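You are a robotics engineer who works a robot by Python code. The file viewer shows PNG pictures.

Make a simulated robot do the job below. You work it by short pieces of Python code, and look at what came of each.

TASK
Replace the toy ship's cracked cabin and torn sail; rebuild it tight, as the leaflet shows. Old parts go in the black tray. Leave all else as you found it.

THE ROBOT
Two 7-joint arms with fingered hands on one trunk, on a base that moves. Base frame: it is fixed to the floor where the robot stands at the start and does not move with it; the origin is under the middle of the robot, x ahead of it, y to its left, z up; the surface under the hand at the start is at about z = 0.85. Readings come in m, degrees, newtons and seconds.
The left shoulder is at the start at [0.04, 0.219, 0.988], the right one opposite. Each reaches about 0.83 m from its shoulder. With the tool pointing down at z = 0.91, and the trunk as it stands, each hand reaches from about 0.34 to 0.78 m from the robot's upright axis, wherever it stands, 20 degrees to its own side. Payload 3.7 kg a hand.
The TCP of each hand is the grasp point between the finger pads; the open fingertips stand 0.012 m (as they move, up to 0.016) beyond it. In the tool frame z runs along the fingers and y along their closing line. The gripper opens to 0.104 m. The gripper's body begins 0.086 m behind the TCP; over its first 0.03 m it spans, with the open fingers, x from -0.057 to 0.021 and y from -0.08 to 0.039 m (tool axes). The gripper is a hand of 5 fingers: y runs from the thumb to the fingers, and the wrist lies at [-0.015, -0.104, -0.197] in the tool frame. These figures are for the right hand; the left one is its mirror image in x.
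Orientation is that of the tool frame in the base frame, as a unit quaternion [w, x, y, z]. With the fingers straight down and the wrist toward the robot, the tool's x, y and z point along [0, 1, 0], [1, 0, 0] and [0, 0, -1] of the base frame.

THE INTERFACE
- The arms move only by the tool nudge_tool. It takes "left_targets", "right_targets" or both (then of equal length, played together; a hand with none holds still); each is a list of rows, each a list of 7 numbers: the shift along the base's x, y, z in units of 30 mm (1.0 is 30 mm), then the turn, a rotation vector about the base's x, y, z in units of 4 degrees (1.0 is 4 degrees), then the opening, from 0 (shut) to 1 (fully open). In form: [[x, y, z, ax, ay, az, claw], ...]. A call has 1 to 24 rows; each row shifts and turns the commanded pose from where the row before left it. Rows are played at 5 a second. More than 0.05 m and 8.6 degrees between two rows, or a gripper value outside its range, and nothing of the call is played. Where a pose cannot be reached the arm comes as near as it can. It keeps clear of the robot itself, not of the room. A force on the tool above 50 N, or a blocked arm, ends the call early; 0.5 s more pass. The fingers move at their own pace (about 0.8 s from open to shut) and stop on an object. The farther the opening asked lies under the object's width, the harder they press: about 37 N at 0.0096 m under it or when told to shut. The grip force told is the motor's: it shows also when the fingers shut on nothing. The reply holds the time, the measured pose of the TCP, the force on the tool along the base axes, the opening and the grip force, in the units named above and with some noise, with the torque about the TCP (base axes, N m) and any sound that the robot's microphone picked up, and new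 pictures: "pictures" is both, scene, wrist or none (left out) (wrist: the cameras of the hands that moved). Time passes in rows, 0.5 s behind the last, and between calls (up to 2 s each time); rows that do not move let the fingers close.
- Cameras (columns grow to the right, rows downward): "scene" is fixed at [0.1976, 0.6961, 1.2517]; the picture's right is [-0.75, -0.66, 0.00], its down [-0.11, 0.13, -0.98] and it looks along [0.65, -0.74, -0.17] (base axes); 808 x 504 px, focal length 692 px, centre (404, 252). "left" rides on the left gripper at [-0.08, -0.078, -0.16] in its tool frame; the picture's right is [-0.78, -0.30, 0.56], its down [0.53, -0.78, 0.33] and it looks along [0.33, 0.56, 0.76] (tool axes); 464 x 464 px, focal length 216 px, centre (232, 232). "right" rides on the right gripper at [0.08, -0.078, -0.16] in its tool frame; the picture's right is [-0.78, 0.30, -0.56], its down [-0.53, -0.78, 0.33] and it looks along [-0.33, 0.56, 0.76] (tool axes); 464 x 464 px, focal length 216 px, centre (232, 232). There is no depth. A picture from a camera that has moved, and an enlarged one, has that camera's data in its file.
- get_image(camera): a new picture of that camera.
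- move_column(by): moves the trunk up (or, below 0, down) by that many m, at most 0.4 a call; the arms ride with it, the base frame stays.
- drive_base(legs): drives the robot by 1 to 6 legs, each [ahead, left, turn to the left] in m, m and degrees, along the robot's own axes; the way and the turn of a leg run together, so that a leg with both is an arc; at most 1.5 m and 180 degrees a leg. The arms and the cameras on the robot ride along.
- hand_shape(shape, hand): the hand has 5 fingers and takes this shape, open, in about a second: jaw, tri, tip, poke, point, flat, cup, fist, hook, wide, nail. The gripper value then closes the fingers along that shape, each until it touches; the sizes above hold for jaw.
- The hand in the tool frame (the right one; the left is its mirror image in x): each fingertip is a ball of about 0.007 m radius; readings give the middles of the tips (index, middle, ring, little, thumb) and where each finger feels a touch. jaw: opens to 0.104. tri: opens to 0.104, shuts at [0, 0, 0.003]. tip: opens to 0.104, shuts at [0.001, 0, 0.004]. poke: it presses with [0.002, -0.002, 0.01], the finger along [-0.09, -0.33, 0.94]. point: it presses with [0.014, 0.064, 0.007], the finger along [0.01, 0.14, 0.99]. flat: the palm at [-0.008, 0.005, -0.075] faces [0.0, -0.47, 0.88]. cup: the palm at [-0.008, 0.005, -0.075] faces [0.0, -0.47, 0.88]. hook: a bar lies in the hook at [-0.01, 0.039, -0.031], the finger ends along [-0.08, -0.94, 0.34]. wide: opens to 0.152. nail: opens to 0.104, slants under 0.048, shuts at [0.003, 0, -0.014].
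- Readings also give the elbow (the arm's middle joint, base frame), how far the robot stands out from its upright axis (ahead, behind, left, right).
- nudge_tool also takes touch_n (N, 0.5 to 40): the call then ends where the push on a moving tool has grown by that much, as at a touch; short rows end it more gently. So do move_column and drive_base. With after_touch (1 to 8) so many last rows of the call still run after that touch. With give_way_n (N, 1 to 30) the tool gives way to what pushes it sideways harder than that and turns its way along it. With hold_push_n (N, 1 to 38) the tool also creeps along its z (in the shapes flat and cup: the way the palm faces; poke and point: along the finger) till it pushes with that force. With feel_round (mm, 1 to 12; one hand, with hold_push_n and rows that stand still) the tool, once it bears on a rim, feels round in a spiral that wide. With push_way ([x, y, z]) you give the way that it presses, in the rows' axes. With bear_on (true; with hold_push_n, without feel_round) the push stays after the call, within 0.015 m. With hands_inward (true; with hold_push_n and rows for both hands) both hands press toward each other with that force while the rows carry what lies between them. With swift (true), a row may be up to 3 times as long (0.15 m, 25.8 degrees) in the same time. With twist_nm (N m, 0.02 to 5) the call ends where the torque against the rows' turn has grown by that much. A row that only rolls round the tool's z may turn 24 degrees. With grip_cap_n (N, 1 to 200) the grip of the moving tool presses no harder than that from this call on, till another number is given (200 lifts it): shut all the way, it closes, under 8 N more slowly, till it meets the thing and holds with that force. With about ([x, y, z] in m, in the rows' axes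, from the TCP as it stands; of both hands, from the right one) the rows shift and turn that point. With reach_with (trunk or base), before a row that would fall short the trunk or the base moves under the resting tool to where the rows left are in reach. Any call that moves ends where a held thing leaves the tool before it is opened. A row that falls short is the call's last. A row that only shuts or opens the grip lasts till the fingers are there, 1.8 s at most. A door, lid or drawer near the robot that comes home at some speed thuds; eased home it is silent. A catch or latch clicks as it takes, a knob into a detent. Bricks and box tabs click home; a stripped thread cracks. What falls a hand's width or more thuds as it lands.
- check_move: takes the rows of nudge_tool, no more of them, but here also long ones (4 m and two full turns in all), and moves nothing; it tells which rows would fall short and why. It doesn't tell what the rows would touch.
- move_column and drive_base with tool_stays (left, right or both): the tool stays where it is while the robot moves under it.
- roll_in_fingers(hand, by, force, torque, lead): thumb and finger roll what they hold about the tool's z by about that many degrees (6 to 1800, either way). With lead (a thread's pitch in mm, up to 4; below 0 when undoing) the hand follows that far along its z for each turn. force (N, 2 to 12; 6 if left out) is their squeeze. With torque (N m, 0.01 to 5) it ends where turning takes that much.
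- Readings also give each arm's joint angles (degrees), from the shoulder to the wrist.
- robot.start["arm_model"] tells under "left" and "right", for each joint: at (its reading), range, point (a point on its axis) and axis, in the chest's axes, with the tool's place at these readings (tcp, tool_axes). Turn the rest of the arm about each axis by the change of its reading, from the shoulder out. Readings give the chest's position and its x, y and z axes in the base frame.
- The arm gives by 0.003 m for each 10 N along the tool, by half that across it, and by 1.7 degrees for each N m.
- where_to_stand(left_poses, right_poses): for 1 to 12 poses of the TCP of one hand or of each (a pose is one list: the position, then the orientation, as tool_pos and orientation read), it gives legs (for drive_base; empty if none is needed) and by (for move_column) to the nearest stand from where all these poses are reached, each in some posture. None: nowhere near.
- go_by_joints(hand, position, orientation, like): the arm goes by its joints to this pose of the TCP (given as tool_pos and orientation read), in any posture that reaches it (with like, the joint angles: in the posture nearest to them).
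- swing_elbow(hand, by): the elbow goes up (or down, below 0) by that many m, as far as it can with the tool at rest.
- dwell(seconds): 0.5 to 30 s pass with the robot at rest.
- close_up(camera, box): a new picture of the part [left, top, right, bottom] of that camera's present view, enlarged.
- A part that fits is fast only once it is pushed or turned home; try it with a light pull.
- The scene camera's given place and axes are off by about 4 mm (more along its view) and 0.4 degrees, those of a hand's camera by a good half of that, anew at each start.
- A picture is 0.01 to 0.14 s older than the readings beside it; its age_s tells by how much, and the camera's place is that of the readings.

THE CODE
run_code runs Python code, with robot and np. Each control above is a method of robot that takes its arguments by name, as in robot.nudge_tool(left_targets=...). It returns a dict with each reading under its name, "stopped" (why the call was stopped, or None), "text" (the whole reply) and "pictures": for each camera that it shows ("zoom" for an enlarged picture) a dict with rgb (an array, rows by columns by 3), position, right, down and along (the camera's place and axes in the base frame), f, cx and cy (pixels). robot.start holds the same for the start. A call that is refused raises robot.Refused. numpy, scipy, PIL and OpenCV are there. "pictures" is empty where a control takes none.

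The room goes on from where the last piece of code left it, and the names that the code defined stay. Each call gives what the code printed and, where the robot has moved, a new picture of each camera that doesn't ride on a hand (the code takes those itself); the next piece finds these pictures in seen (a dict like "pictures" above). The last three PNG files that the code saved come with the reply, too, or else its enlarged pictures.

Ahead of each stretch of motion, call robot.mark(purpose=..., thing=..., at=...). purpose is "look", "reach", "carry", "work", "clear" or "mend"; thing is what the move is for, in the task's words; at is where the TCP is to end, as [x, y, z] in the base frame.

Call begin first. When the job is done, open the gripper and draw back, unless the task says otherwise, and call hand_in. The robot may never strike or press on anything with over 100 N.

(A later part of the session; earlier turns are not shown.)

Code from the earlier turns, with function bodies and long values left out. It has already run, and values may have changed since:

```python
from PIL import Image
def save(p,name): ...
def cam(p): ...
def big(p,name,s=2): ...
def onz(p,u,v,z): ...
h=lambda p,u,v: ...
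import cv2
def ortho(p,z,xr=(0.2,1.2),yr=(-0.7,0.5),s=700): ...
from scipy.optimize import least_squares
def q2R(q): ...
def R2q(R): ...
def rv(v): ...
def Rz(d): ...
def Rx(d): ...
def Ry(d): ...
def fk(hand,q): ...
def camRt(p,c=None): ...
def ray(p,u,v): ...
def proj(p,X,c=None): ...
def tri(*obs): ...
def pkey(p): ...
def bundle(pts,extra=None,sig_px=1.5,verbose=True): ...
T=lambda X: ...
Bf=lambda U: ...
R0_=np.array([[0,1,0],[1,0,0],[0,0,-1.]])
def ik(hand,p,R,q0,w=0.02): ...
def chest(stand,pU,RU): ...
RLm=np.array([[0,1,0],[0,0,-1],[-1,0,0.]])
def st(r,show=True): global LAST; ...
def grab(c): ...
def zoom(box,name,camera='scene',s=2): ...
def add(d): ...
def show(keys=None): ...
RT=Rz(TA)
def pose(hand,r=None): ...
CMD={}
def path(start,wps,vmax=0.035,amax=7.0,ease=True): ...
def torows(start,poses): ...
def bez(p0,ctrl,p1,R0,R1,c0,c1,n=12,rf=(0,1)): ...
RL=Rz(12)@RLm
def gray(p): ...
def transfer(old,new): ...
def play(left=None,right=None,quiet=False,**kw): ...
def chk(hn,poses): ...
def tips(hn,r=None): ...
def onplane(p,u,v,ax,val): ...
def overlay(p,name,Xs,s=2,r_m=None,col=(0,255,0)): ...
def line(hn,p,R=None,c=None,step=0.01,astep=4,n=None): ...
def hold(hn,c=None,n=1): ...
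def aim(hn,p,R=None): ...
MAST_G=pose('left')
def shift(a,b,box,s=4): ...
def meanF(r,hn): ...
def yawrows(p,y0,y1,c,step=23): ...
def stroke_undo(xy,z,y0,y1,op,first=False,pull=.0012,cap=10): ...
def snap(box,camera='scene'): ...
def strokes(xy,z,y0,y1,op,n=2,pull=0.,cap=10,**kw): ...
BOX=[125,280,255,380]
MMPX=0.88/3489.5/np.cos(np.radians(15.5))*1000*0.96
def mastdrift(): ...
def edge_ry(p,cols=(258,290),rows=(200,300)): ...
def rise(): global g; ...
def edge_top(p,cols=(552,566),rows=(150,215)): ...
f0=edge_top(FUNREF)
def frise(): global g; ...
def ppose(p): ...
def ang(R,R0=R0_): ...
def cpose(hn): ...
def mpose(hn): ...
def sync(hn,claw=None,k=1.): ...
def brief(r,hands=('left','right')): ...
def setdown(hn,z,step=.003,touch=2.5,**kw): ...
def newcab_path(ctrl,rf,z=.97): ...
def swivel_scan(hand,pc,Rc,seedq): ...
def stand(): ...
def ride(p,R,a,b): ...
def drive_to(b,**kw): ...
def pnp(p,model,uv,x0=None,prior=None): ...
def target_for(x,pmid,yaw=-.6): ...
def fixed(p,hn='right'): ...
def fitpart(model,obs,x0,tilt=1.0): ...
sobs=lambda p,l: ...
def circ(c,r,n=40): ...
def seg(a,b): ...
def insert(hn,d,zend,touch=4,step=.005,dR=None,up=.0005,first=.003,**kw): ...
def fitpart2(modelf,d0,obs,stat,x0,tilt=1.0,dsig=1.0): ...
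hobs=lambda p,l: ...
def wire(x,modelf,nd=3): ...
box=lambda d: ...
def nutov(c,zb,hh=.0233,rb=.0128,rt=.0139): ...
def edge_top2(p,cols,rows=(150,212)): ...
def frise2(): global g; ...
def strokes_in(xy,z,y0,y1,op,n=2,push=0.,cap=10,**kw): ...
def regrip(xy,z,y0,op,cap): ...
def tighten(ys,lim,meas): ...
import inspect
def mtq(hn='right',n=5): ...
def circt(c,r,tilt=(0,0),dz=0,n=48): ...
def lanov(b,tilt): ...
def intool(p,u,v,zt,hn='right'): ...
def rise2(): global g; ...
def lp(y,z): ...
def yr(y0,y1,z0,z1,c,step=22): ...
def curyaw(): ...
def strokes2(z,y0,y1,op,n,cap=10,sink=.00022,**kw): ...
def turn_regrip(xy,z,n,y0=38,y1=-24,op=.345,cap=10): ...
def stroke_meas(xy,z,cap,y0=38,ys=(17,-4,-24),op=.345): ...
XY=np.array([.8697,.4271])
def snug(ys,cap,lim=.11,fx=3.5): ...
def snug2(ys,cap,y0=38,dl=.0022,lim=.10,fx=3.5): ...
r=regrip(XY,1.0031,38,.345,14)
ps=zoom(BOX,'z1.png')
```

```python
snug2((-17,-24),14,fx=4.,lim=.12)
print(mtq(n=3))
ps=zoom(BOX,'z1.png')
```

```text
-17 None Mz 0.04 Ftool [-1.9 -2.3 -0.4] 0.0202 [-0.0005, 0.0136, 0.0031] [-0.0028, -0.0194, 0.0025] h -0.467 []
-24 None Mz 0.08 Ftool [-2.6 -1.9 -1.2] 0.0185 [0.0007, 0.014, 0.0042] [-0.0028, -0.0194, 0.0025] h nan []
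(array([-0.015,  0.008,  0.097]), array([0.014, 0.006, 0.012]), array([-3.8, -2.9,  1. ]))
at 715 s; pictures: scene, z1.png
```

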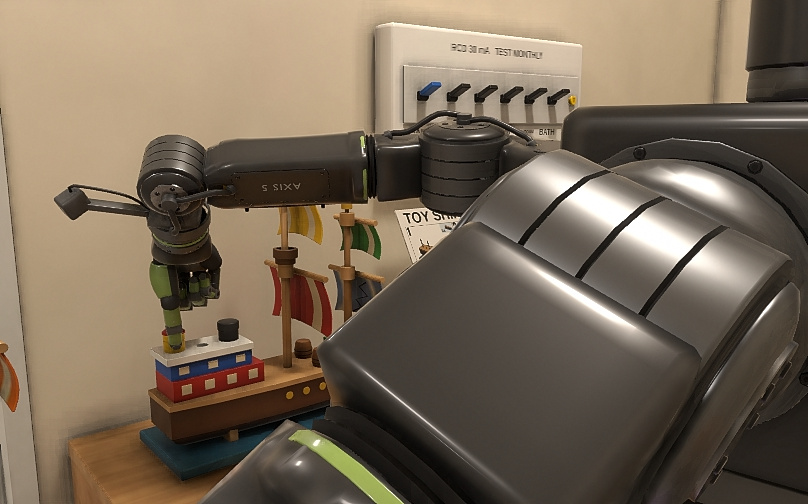

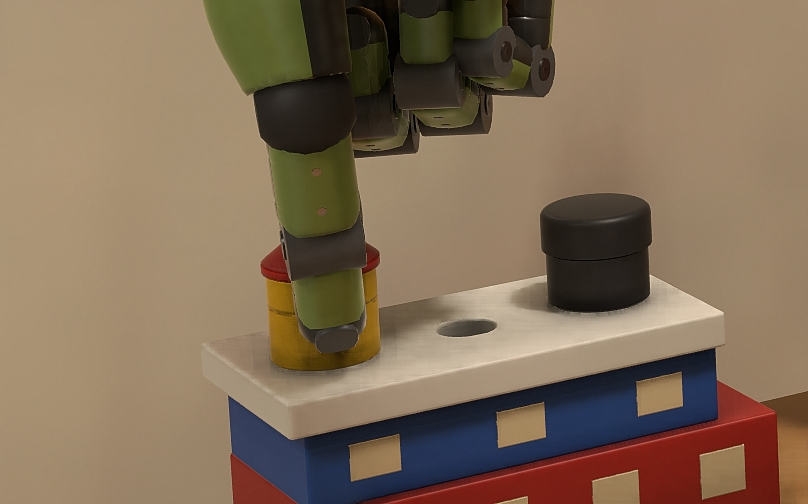

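```python
c=CMD['right'];R14=Rz(14)@R0_
XYL=XY.copy();XY=np.array([.8701,.3567]);G=np.array([XY[0],XY[1],1.0042])
w=[(c[0],c[1],.44)]+path((c[0],c[1],.44),[([.8700,.405,1.007],Rz(-8)@R0_,.44),([.8701,.375,1.007],Rz(8)@R0_,.42),(G,R14,.38)],vmax=.018)
w+=[(G,R14,.36),(G,R14,0.)]
robot.mark(purpose='work',thing='funnel',at=[float(x) for x in Bf(G)])
r=play(None,w,grip_cap_n=14);print(r['right_fingertips'][0],r['right_fingertips'][4])
ps=zoom(BOX,'z1.png');pr=zoom([170,195,310,335],'z3.png','right')
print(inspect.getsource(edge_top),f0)
```

```text
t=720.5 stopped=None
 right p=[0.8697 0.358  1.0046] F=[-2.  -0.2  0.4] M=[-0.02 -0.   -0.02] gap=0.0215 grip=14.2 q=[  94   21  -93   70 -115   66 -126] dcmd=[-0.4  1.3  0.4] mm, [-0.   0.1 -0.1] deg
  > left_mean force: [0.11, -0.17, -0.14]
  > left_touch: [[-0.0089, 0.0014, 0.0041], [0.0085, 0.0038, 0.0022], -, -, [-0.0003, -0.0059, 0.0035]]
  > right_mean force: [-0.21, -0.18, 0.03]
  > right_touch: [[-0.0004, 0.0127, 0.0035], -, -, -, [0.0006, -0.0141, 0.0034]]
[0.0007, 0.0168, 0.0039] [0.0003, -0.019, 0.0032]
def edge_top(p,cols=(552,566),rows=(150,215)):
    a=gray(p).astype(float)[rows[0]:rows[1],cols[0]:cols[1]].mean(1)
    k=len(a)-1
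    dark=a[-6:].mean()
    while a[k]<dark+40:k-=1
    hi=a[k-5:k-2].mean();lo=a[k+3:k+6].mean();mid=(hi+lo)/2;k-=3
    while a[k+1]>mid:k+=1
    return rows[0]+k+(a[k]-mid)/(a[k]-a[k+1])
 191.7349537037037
at 720 s; pictures: scene, z1.png, z3.png
```

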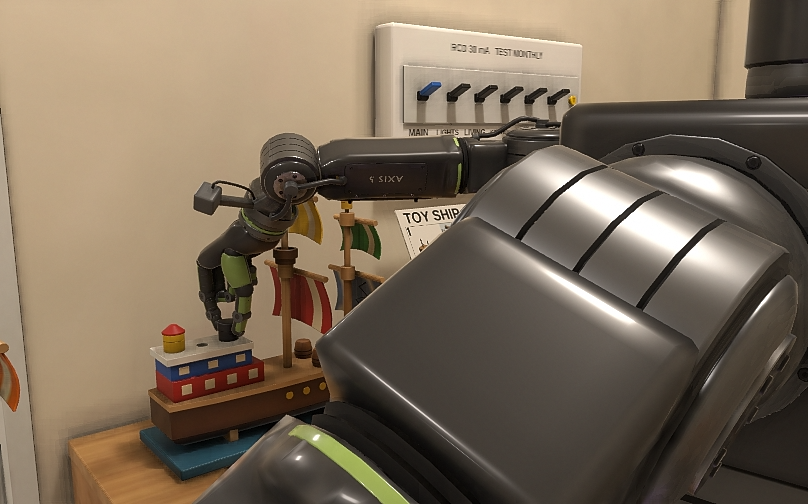

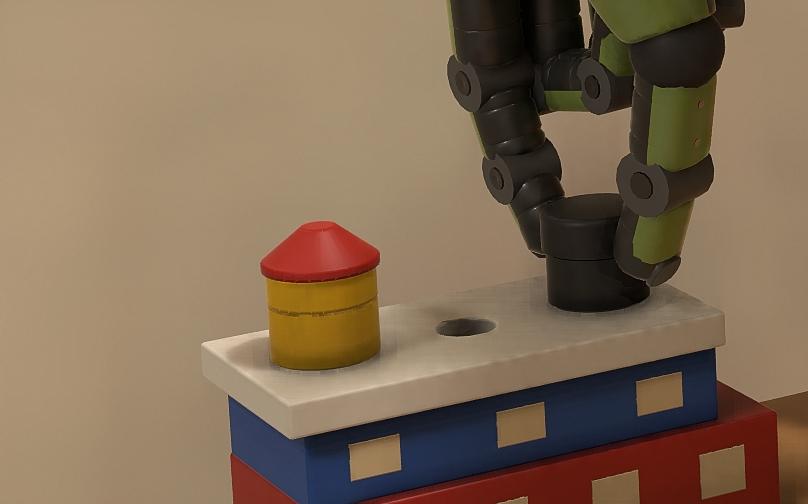

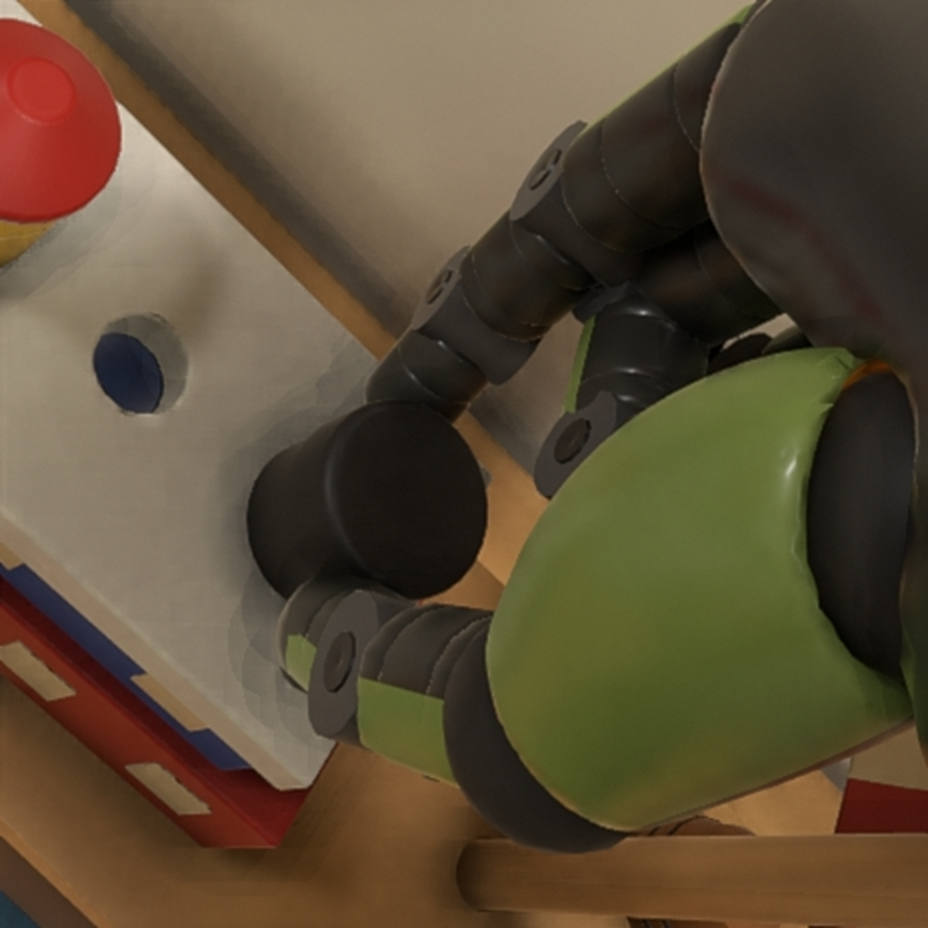

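```python
def fh():
    g=snap(BOX);return -edge_top(g,cols=(584,596),rows=(150,212))*MMPX
_r2=rise2;rise2=fh
print(fh(),fh())
snug2((6,-2,-10,-18),14,y0=14,dl=.0013,fx=3.5,lim=.10)
rise2=_r2
ps=zoom(BOX,'z1.png')
```

```text
-48.620411295374645 -48.6207192214316
6 None Mz 0.04 Ftool [ 0.7 -0.8 -0.4] 0.0213 [0.0007, 0.0168, 0.0039] [-0.0012, -0.0184, 0.0031] h -48.625 []
-2 None Mz 0.04 Ftool [ 0.2 -3.3 -0.3] 0.0209 [0.0007, 0.0168, 0.0039] [-0.0012, -0.0184, 0.0031] h -48.652 []
-10 None Mz 0.02 Ftool [ 1.  -2.1  0.2] 0.0209 [0.0007, 0.0168, 0.0039] [-0.0012, -0.0184, 0.0031] h nan []
-18 None Mz 0.04 Ftool [-0.  -3.5  0.1] 0.021 [0.0006, 0.0171, 0.0039] [0.0015, -0.0194, 0.0032] h -43.317 []
at 723 s; pictures: scene, z1.png
```

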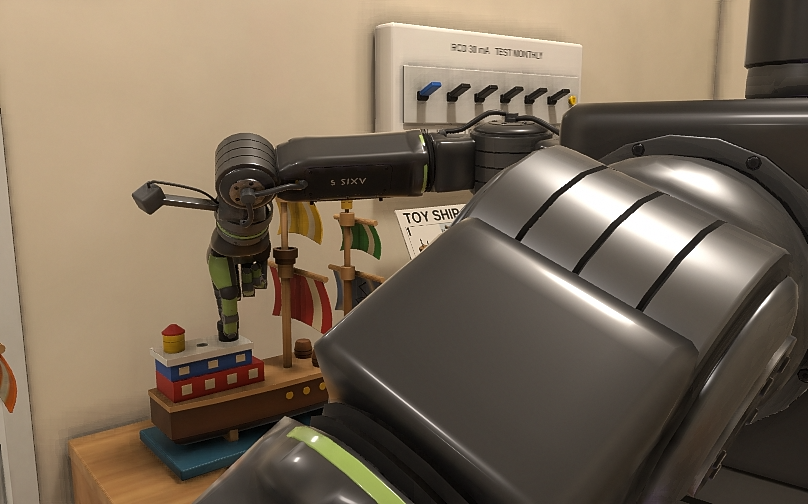

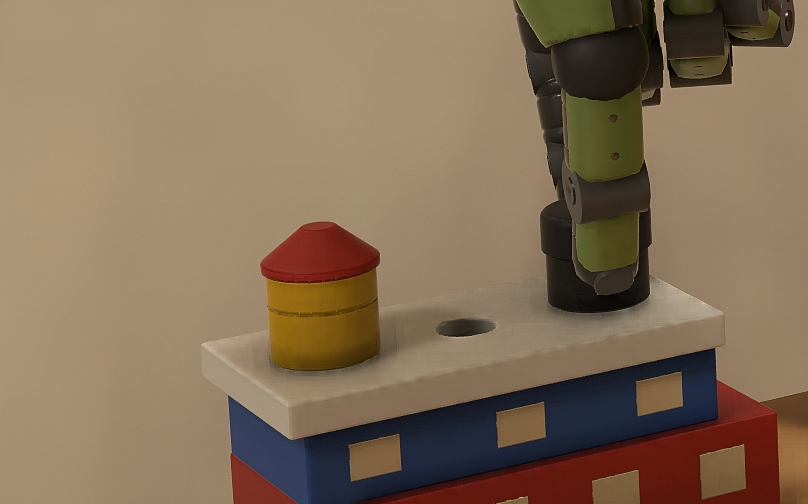

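```python
XY=np.array([.8693,.3565])
rise2=fh
r=regrip(XY,1.0040,14,.36,14);print((RT.T@r['right_wrist_force']).round(1),r['right_ft_torque'],fh(),fh())
snug2((6,-2,-10,-18,-26),14,y0=14,dl=.0015,fx=3.5,lim=.11)
rise2=_r2
ps=zoom(BOX,'z1.png')
```

```text
[-0.4 -1.  -0.7] [0.01, -0.06, -0.05] -48.69757982736505 -48.69877987995054
6 None Mz 0.07 Ftool [ 1.1 -0.4 -0.7] 0.0216 [0.0014, 0.0172, 0.0035] [-0.0011, -0.0179, 0.0026] h -48.725 []
-2 None Mz 0.03 Ftool [ 0.7 -0.9  0.2] 0.0214 [0.0014, 0.0172, 0.0035] [-0.0011, -0.0179, 0.0026] h -48.700 []
-10 None Mz 0.06 Ftool [-1.4 -0.8 -1.3] 0.0211 [0.0014, 0.0172, 0.0035] [0.0011, -0.0188, 0.0042] h nan []
-18 None Mz 0.07 Ftool [ 1.4 -1.1 -0.3] 0.021 [0.0014, 0.0172, 0.0035] [0.0011, -0.0188, 0.0042] h nan []
-26 None Mz 0.11 Ftool [ 1.2 -1.9 -1. ] 0.0207 [0.0007, 0.0163, 0.0038] [0.0011, -0.0188, 0.0042] h nan []
at 730 s; pictures: scene, z1.png
```

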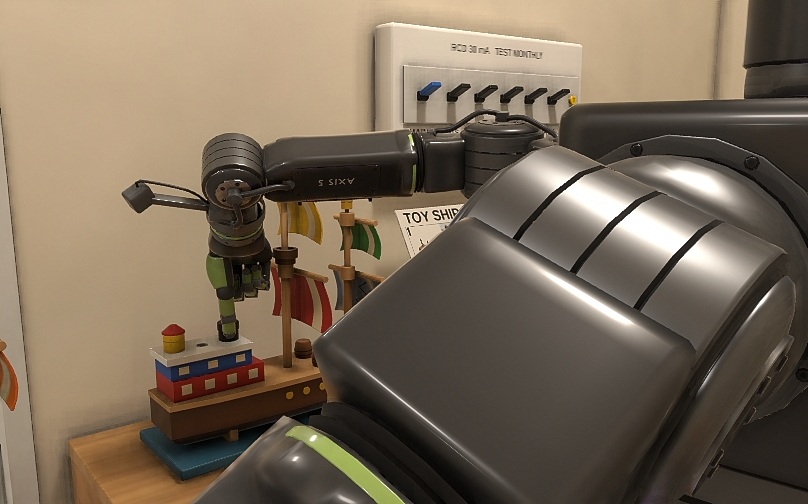

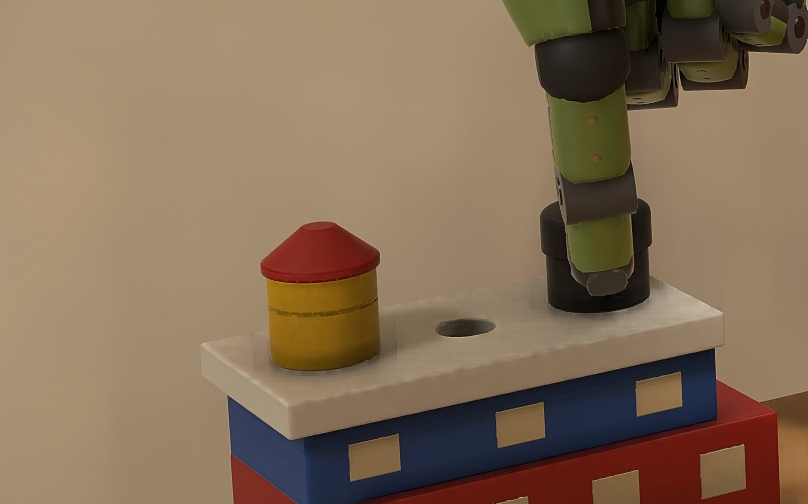

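```python
print(mtq(n=2))
print(MAST_G, RL, CMD['left'], mpose('left'))
print(stand())
pl=grab('left');big(pl,'z2.png',2)
```

```text
(array([ 0.003, -0.015,  0.05 ]), array([0.011, 0.003, 0.02 ]), array([-0.6,  1.7,  0.3]))
(array([0.8756, 0.3981, 1.0705]), array([[ 0.0023,  0.9779,  0.209 ],
       [-0.0016,  0.209 , -0.9779],
       [-1.    ,  0.002 ,  0.002 ]])) [[ 0.      0.9781  0.2079]
 [ 0.      0.2079 -0.9781]
 [-1.      0.      0.    ]] [array([0.7099, 0.6634, 1.061 ]), array([[ 0.005 ,  0.8852,  0.4651],
       [ 0.0038,  0.4651, -0.8852],
       [-1.    ,  0.0062, -0.0011]]), np.float64(0.0)] (array([0.7102, 0.6608, 1.0606]), array([[ 0.0007,  0.8835,  0.4684],
       [ 0.0064,  0.4684, -0.8835],
       [-1.    ,  0.0036, -0.0053]]))
[ 0.2093  0.2985 12.2   ]
at 731 s; pictures: scene, z2.png
```

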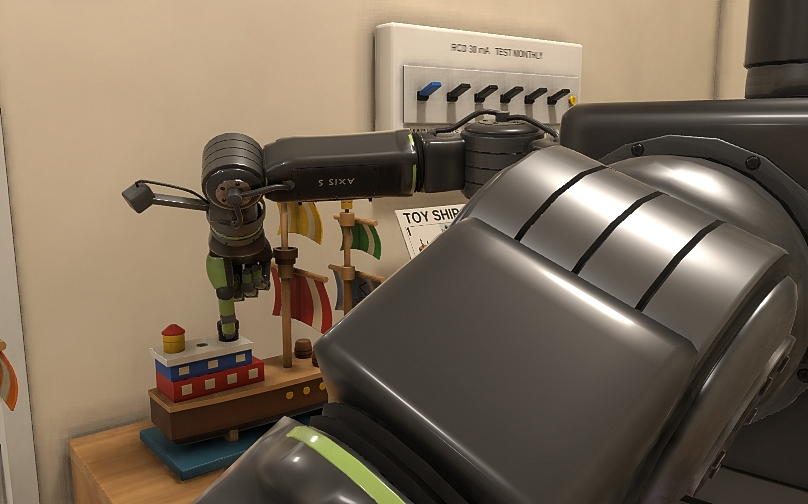

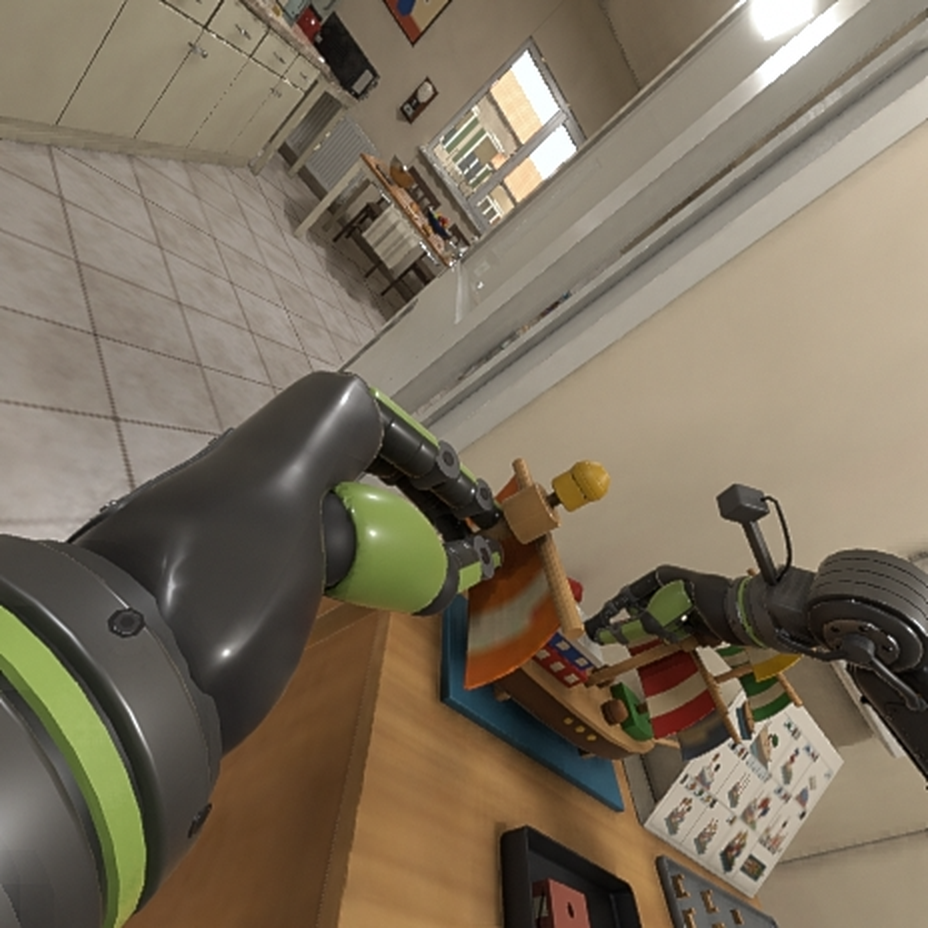

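```python
sync('left',k=.8);CMD['left'][1]=Rz(28)@RLm
cr=CMD['right'];cl=CMD['left']
OBS=np.array([.715,.345,1.0])
wr=[(cr[0],cr[1],.44)]+path((cr[0],cr[1],.44),[([.868,.362,1.034],Rz(-22)@R0_,.44),([.81,.368,1.042],Rz(-12)@R0_,.40),(OBS,R0_,.34)],vmax=.03)
RM=Rz(15)@RLm
wl=path(tuple(cl),[([.72,.65,1.13],Rz(27)@RLm,0.),([.78,.57,1.205],Rz(22)@RLm,0.),([.855,.44,1.218],Rz(16)@RLm,0.),([.8697,.396,1.212],RM,0.),([.8697,.3934,1.19],RM,0.)],vmax=.025)
print(len(wr),len(wl))
chk('right',wr);chk('left',wl)
```

```text
9 20
right 9 rows: every row is in reach
left 20 rows: every row is in reach
at 731 s; pictures: scene
```

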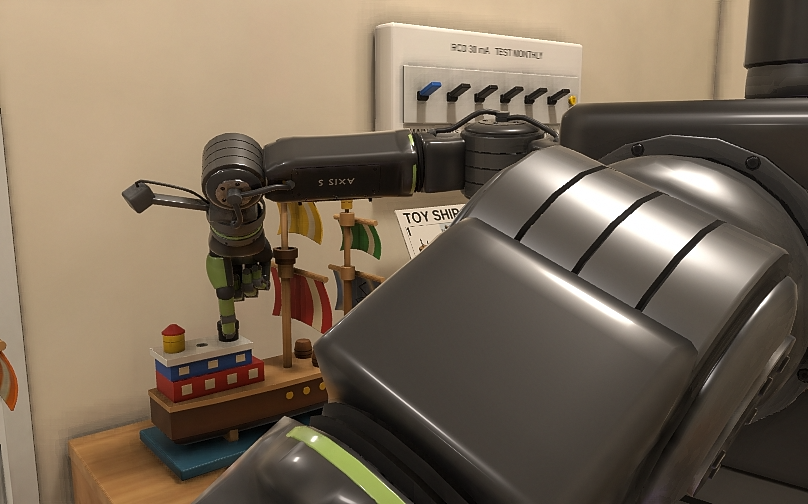

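```python
print(mastdrift())
robot.mark(purpose='clear',thing='funnel',at=[float(x) for x in Bf(OBS)])
r=play(None,wr)
if r['stopped'] is None:
    robot.mark(purpose='carry',thing='rear mast',at=[float(x) for x in Bf([.8697,.3934,1.07])])
    r=play(wl+[wl[-1]],None)
    print(mastdrift())
    pr=grab('right');big(pr,'z3.png',2)
    ps=zoom([100,200,300,400],'z1.png')
```

```text
[ 0.2 -5.3]
t=734.5 stopped=None
 right p=[0.7152 0.3454 0.9989] F=[-0.3 -0.7  0.5] M=[0.01 0.02 0.02] gap=0.0359 grip=0.1 q=[  97   26  -95  108 -122   89  -84] dcmd=[ 0.2  0.4 -1.1] mm, [ 0.   0.  -0.1] deg
  > left_touch: [[-0.0081, 0.002, 0.0045], [0.0099, 0.0035, 0.0035], -, -, [0.0005, -0.0059, 0.0034]]
t=739.6 stopped=None
 left p=[0.871  0.393  1.1907] F=[-0.4  0.   0.1] M=[-0.01  0.02  0.02] gap=0.0008 grip=8.1 q=[ 80  26 -73  74 101 -10  66] dcmd=[ 1.3 -0.4  0.7] mm, [ 0.4 -0.1  0.1] deg
  > left_touch: [[-0.0091, 0.0014, 0.0046], [0.0086, 0.0034, 0.0033], -, -, [0.0, -0.0047, 0.0032]]
[-3.3  3.1]
at 740 s; pictures: scene, z3.png, z1.png
```

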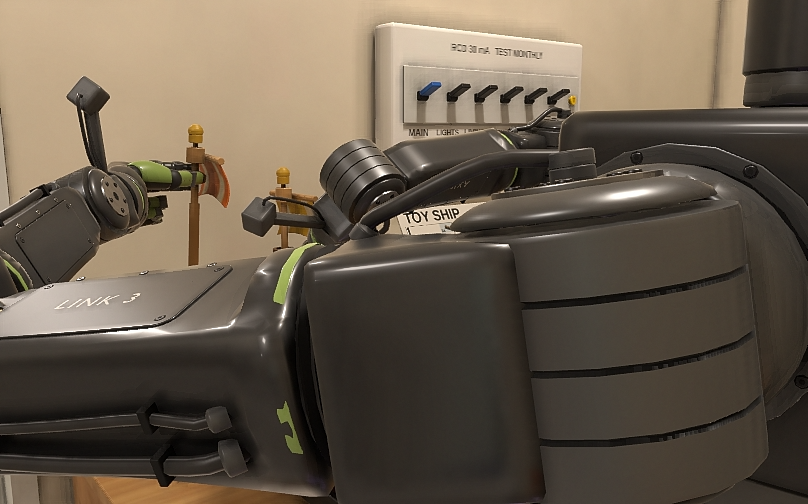

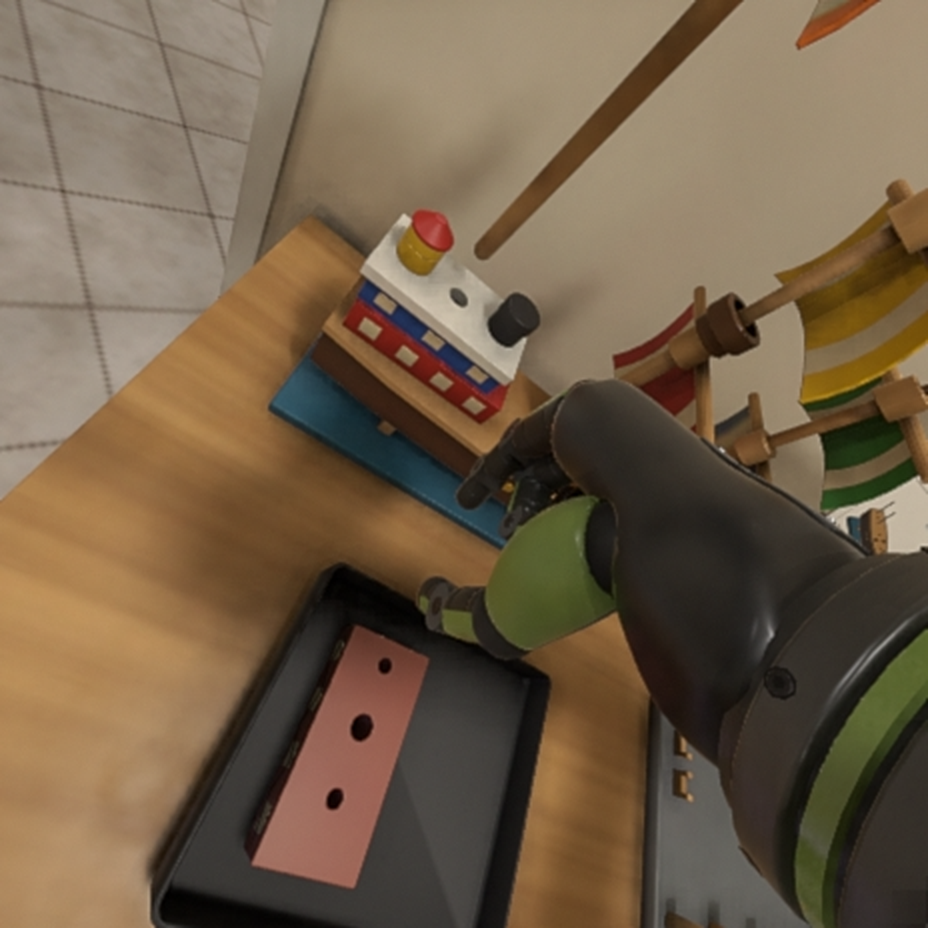

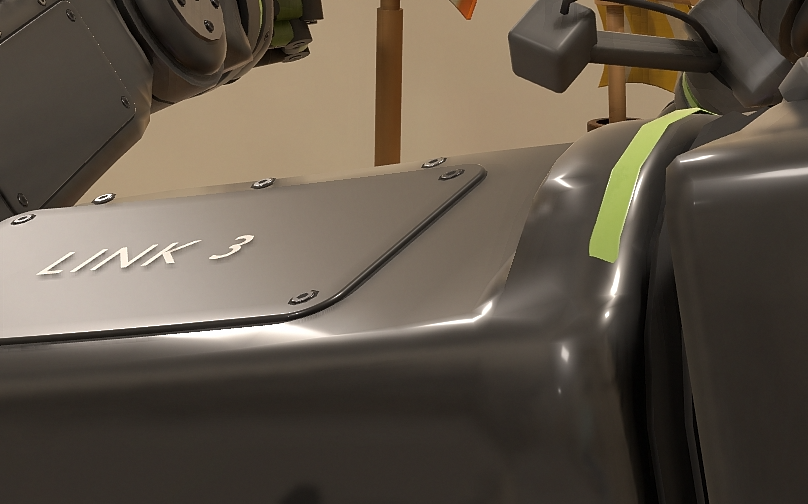

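```python
pr=zoom([200,85,285,170],'z3.png','right')
pr_b=snap([230,0,385,155],'right');
pl=zoom([190,200,330,340],'z2.png','left')
ps=zoom([140,115,280,275],'z1.png')
```

```text
at 740 s; pictures: z3.png, z2.png, z1.png
```

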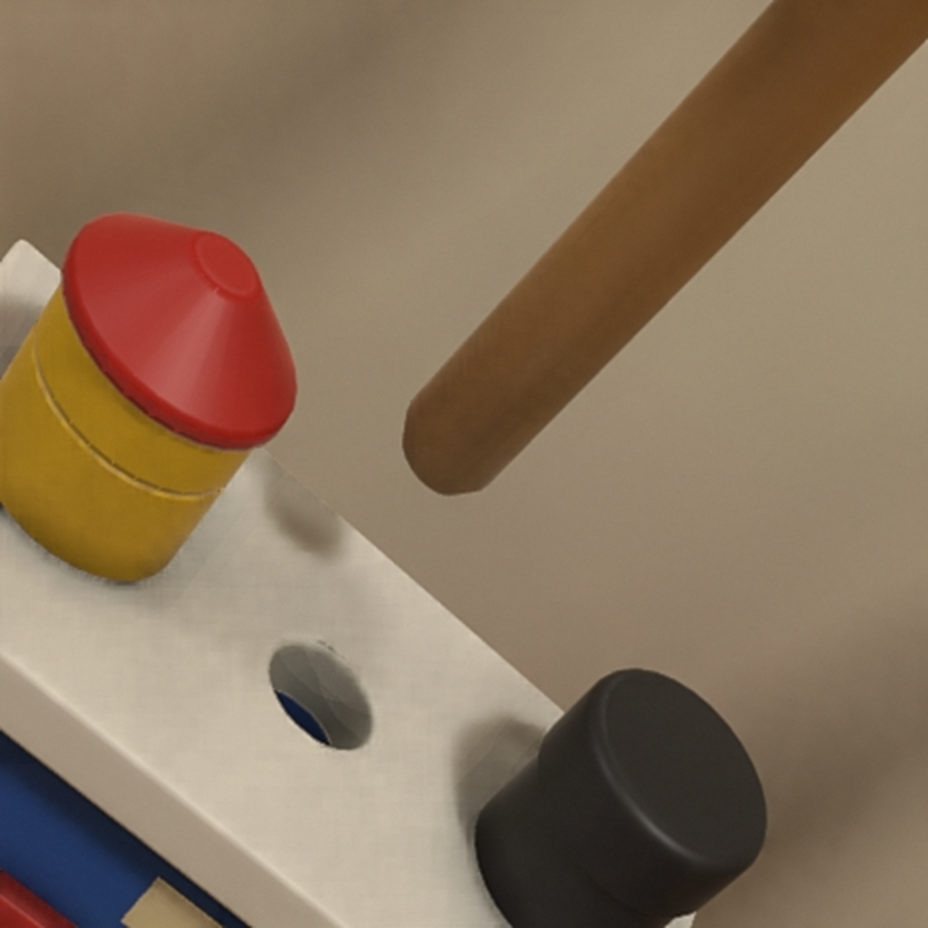

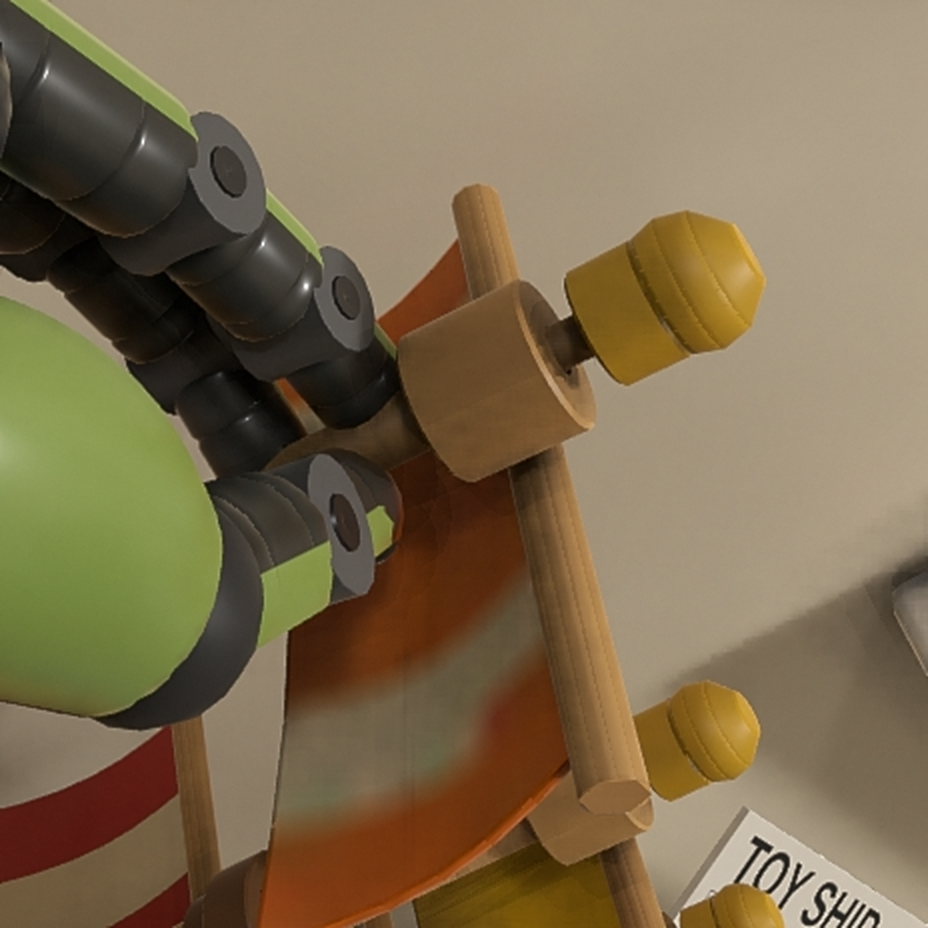

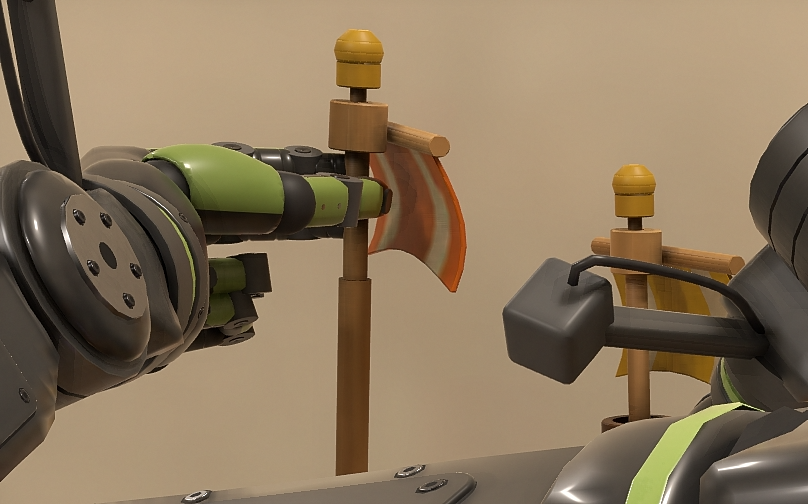

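```python
Xt,e=tri((ps,359.5,29.5),h(pl,748,256));print('cap top',T(Xt).round(4),e)
Xb,e=tri((ps,358.5,87),h(pl,597,328));print('cap bot',T(Xb).round(4),e)
Hh=T(onz(*h(pr,321,696),.9855));print('hole',Hh.round(4))
print('lantern top',T(onz(*h(pr,226,264),1.0172)).round(4))
for z in (1.009,1.011,1.013,1.015): print(z,T(onz(*h(pr,446,447.5),z)).round(4))
def rdist(p,u,v,a,d):
    o,e=ray(p,u,v);o=T(o);e=T(e);n=np.cross(e,d);n/=np.linalg.norm(n);return (a-o)@n
sil=[(*h(pr,410,405),1),(*h(pr,482,490),-1),(*h(pr,773,0),1),(*h(pr,928,38),-1),(ps,339,283,1),(ps,371,283,-1),(ps,336,470,1),(ps,368,470,-1)]
def f(x):
    foot=x[:3]/1000;d=np.array([x[3],x[4],1000.]);d/=np.linalg.norm(d);top=foot+d*x[5]/1000
    r=[(abs(rdist(p,u,v,foot,d))*1000-x[6])/.2 for p,u,v,s in sil]
    r+=list((proj(pr,Bf(foot))-np.array([446,447.5])/2)/1.5)
    r+=list((proj(ps,Bf(top))-[359.5,29.5])/1.5)+list((proj(pl,Bf(top))-np.array([748,256])/2)/2)
    r+=list((proj(ps,Bf(top-d*.0225))-[358.5,87])/1.5)[:1]
    r+=[(x[6]-6)/.3]
    return np.array(r)
s=least_squares(f,[870,393,1012,0,0,235,6]);print(s.x.round(1),s.fun.round(1),np.sqrt(np.diag(np.linalg.inv(s.jac.T@s.jac))).round(1))
print(mpose('left')[0])
yn,e=tri((ps,441,146),h(pl,615,797));print('yard near',T(yn).round(4),e)
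print('yard far',T(onz(*h(pl,474,195),yn[2])).round(4))
```

```text
cap top [0.8706 0.386  1.2527] [0.3, 0.3]
cap bot [0.8729 0.3864 1.2317] [0.5, 0.5]
hole [0.8677 0.3932 0.9855]
lantern top [0.869  0.4279 1.0172]
1.009 [0.8845 0.3983 1.009 ]
1.011 [0.8813 0.3986 1.011 ]
1.013 [0.878 0.399 1.013]
1.015 [0.8747 0.3994 1.015 ]
[ 882.1  398.6 1010.5  -50.3  -49.9  242.9    5.9] [-0.7  0.   1.  -0.  -0.5 -0.3  0.1  0.  -0.1 -0.1 -0.3 -0.7 -0.4  0.5 -0.3 -0.4] [1.1 0.2 0.7 5.6 2.2 0.9 0.1]
[0.871  0.393  1.1907]
yard near [0.8213 0.3782 1.2112] [0.1, 0.1]
yard far [0.9436 0.3522 1.2112]
at 740 s; pictures: none, as the robot has not moved
```

```python
FREF=pr
def footpx(box=[200,85,285,170]):
    g=snap(box,'right');a,m=shift(FREF,g,[190,185,262,258]);b,_=shift(FREF,g,[125,310,195,385]);return a.round(1),round(m,2),b.round(1)
for i in range(10):
    r=st(robot.dwell(seconds=.5),False)
    print(r['clock'],footpx(),mastdrift(),r['left_grip_force'],r['left_finger_gap'],np.round(np.array(r['left_fingertips'])[[0,1,4]]*1000,1).tolist())
```

```text
740.1 (array([0.8, 0.6], dtype=float32), 1.0, array([-0.1,  0.1], dtype=float32)) [-3.3  2.9] 7.8 0.0008 [[-9.2, 4.5, 3.8], [9.0, 6.2, 2.4], [0.3, -8.1, 1.8]]
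740.6 (array([1. , 1.8], dtype=float32), 1.0, array([-0.1,  0.1], dtype=float32)) [-3.3  2.9] 7.4 0.0008 [[-9.2, 4.5, 3.8], [9.0, 6.2, 2.4], [0.3, -8.1, 1.8]]
741.2 (array([1.3, 1.8], dtype=float32), 1.0, array([ 0., -0.], dtype=float32)) [-3.3  2.9] 7.2 0.0008 [[-9.2, 4.5, 3.8], [9.0, 6.2, 2.4], [0.3, -8.1, 1.8]]
741.7 (array([1.2, 1.5], dtype=float32), 0.99, array([-0.,  0.], dtype=float32)) [-3.3  2.9] 7.9 0.0008 [[-9.2, 4.5, 3.8], [9.0, 6.2, 2.4], [0.3, -8.1, 1.8]]
742.2 (array([1.2, 1.4], dtype=float32), 1.0, array([ 0., -0.], dtype=float32)) [-3.3  2.9] 8.2 0.0008 [[-9.2, 4.5, 3.8], [9.0, 6.2, 2.4], [0.3, -8.1, 1.8]]
742.7 (array([-43. ,  15.5], dtype=float32), 0.88, array([-0.1,  0.1], dtype=float32)) [-0.1 -9. ] 7.8 0.0007 [[-9.2, 4.5, 3.8], [9.1, 5.3, 2.7], [-1.1, -8.5, 2.2]]
743.2 (array([-15.1,  27.4], dtype=float32), 0.91, array([-0.1,  0.1], dtype=float32)) [-1.1 -5.9] 7.7 0.0 [[-7.0, 4.7, 4.5], [9.1, 5.3, 2.7], [-0.5, -9.5, 2.6]]
743.7 (array([-12.4,  13.1], dtype=float32), 0.98, array([-0., -0.], dtype=float32)) [ 0.8 -2.1] 7.7 0.0 [[-9.6, 3.7, 4.4], [7.6, 5.0, 3.0], [-0.5, -9.5, 2.6]]
744.2 (array([-11.8,  11.4], dtype=float32), 0.99, array([-0.1,  0.1], dtype=float32)) [ 1.1 -0.8] 8.0 0.0 [[-9.6, 3.7, 4.4], [7.6, 5.0, 3.0], [-0.5, -9.5, 2.6]]
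744.7 (array([-11.7,  11.4], dtype=float32), 0.99, array([-0.,  0.], dtype=float32)) [ 1.1 -0.8] 7.3 0.0 [[-9.6, 3.7, 4.4], [7.6, 5.0, 3.0], [-0.5, -9.5, 2.6]]
at 745 s; pictures: scene, 760_zoom.png, 762_zoom.png, 763_zoom.png
```

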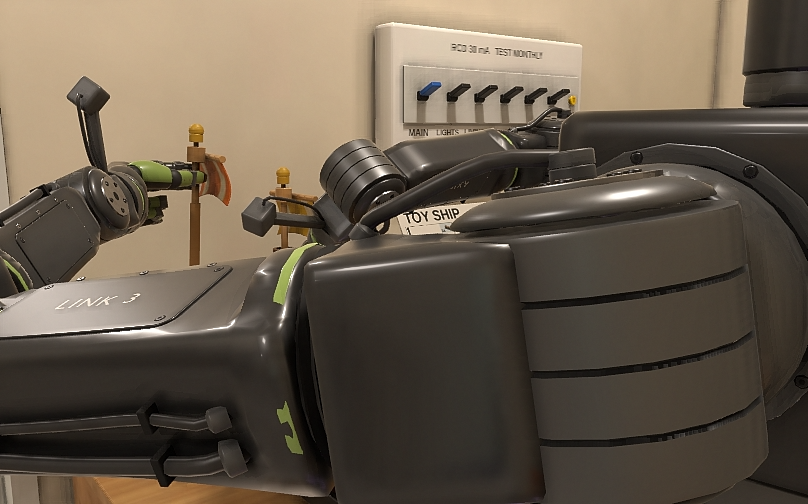

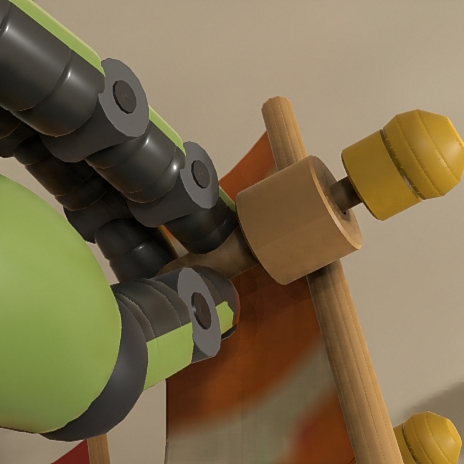

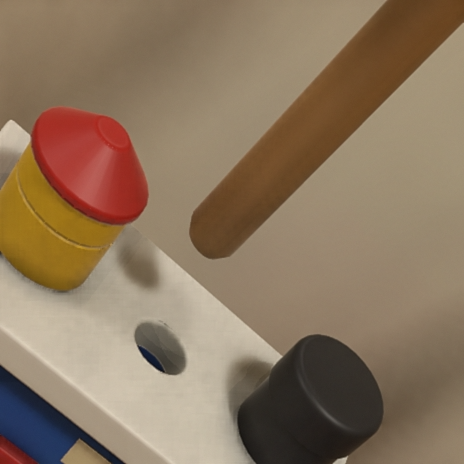

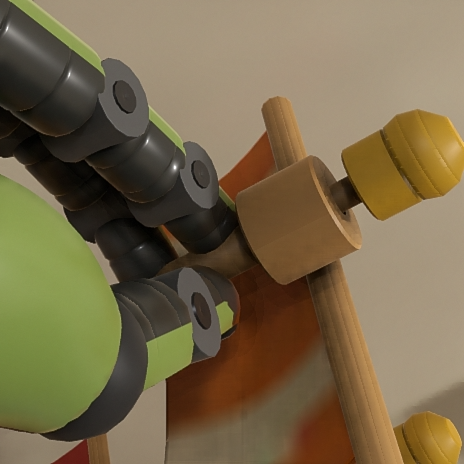

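```python
FB=[200,85,285,170]
def footpix(g,show=None):
    a=np.asarray(g['rgb']).astype(np.float32);a=cv2.GaussianBlur(a,(0,0),1)
    R_,G_,B_=a[...,0],a[...,1],a[...,2]
    m=((B_/(R_+1)<.58)&(G_/(R_+1)>.5)&(G_/(R_+1)<.80)&(R_>45)).astype(np.uint8)
    m=cv2.morphologyEx(m,cv2.MORPH_OPEN,np.ones((5,5),np.uint8))
    n,lab,stt,_=cv2.connectedComponentsWithStats(m)
    ids=[i for i in range(1,n) if (lab[:3,250:]==i).any() or (lab[:200,-3:]==i).any()]
    i=max(ids,key=lambda i:stt[i,4]);ys,xs=np.nonzero(lab==i);Pp=np.c_[xs,ys]+.5
    d=np.array([-.70,.714])
    for it in range(3):
        t=Pp@d;e=t.max();c=[Pp[(t<e-a0)&(t>e-a0-30)].mean(0) for a0 in (25,150)]
        d=(c[0]-c[1])/np.linalg.norm(c[0]-c[1])
    t=Pp@d;e=np.sort(t)[-6];end=c[0]+d*(e-c[0]@d)
    if show:
        im=np.asarray(g['rgb']).astype(np.uint8).copy();cs,_=cv2.findContours((lab==i).astype(np.uint8),cv2.RETR_EXTERNAL,cv2.CHAIN_APPROX_NONE)
        cv2.drawContours(im,cs,-1,(0,255,0),1);cv2.circle(im,tuple(int(x) for x in end),2,(255,0,0),-1);Image.fromarray(cv2.resize(im,None,fx=2,fy=2)).save(show)
    return end,d
e_,d_=footpix(FREF,'z2.png');print(e_,d_,np.array([446,447.5])/2-e_,(np.array([446,447.5])/2-e_)@d_)
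KF=(np.array([446,447.5])/2-e_)@d_
CAPREF=ps
def capz():
    g=snap([140,115,280,275]);a,m=shift(CAPREF,g,[325,20,395,95]);return T(tri((g,359.5+a[0],29.5+a[1]),(g,359.5+a[0],29.5+a[1]))[0]) if 0 else onplane(g,359.5+a[0],29.5+a[1],0,.869),m
def foot(show=None):
    g=snap(FB,'right');e,d=footpix(g,show);c=e+KF*d
    ct,m=capz();zf=ct[2]-(1.2527-1.0108)
    X=T(onz(g,c[0],c[1],zf));H=T(onz(g,321/2,696/2,.9855))
    return X,X-H,round(m,2),ct
print(foot('z3.png'),onplane(CAPREF,359.5,29.5,0,.869))
```

```text
[209.4194 237.7508] [-0.687   0.7266] [ 13.5806 -14.0008] -19.50363411203425
(array([0.8745, 0.3998, 1.0114]), array([0.0067, 0.0067, 0.0259]), 0.96, array([0.869 , 0.3859, 1.2533])) [0.869  0.3867 1.2524]
at 745 s; pictures: z2.png, z3.png
```

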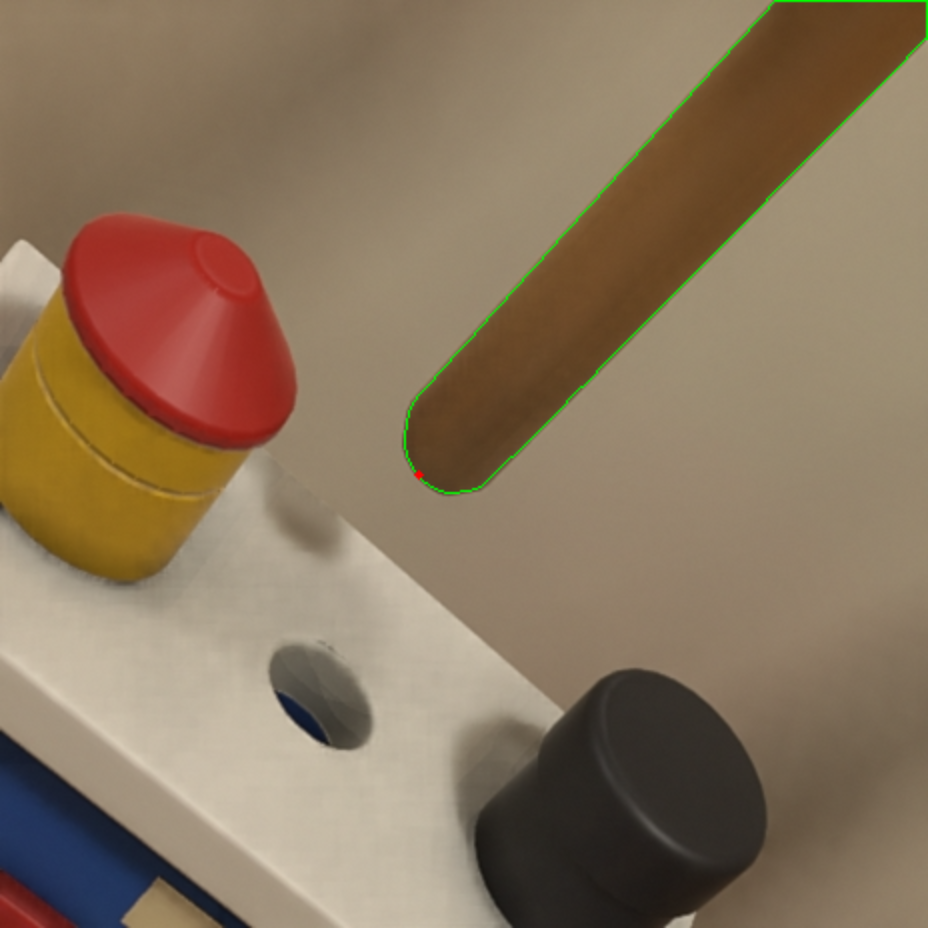

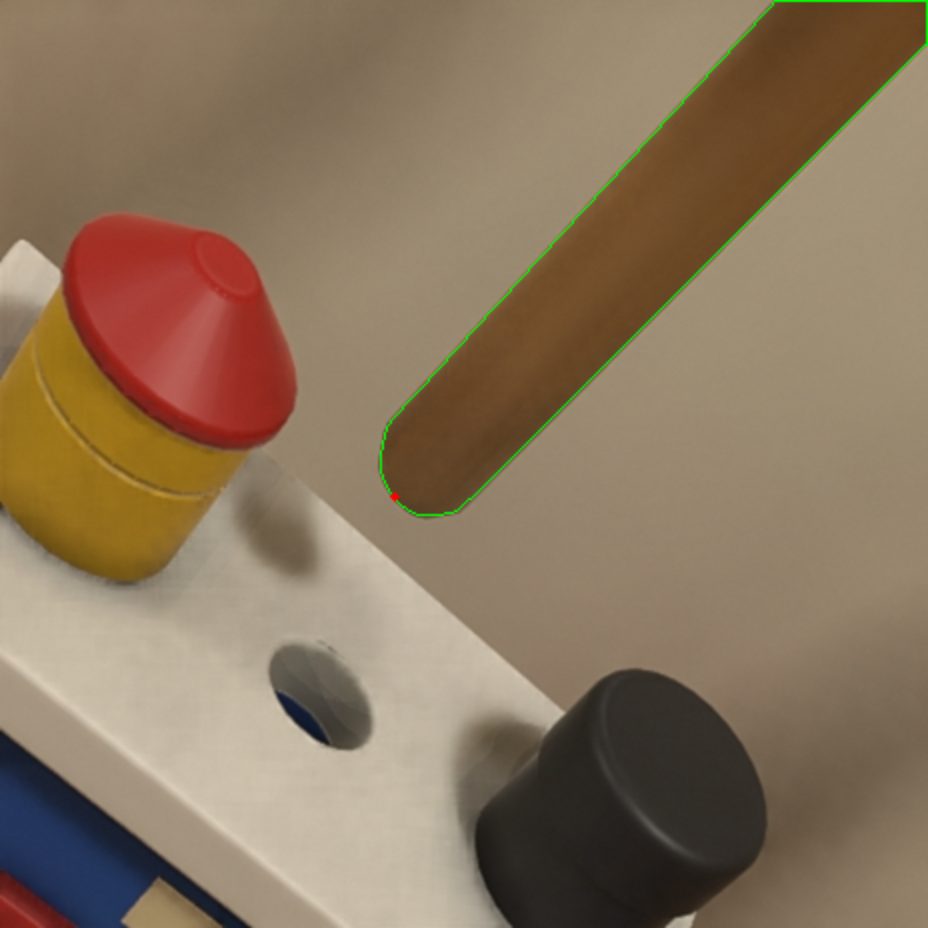

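```python
X,dX,m,ct=foot();print(dX.round(4),m)
p=CMD['left'][0]+[-dX[0],-dX[1],-(dX[2]-.006)]
r=play(line('left',p,step=.007),None,quiet=True);print(r['stopped'],r['left_wrist_force'])
X,dX,m,ct=foot('z2.png');print(X.round(4),dX.round(4),m)
if np.linalg.norm(dX[:2])<.012 and m>.8 and r['stopped'] is None:
    z=CMD['left'][0][2]
    r=insert('left',(-dX[0],-dX[1]),z-dX[2]-.009,touch=2,step=.005,up=-.001,first=.004)
    g=zoom(FB,'z3.png','right')
```

```text
[0.0065 0.0067 0.0259] 0.96
None [-0.3, -0.3, -0.8]
[0.8675 0.3927 0.9898] [-0.0003 -0.0005  0.0043] 0.96
t=747.5 stopped=None
 left p=[0.8636 0.3869 1.1566] F=[-0.1  0.2  0.4] M=[ 0.05  0.03 -0.01] gap=0.0000 grip=7.7 q=[ 76  26 -74  76  98  -7  67] dcmd=[ 0.2 -0.2 -0.3] mm, [ 0.3 -0.   0.1] deg
  > left_touch: [[-0.0092, 0.0021, 0.0037], [0.0091, 0.003, 0.0034], -, -, [-0.002, -0.0054, 0.0025]]
at 748 s; pictures: scene, z2.png, z3.png
```

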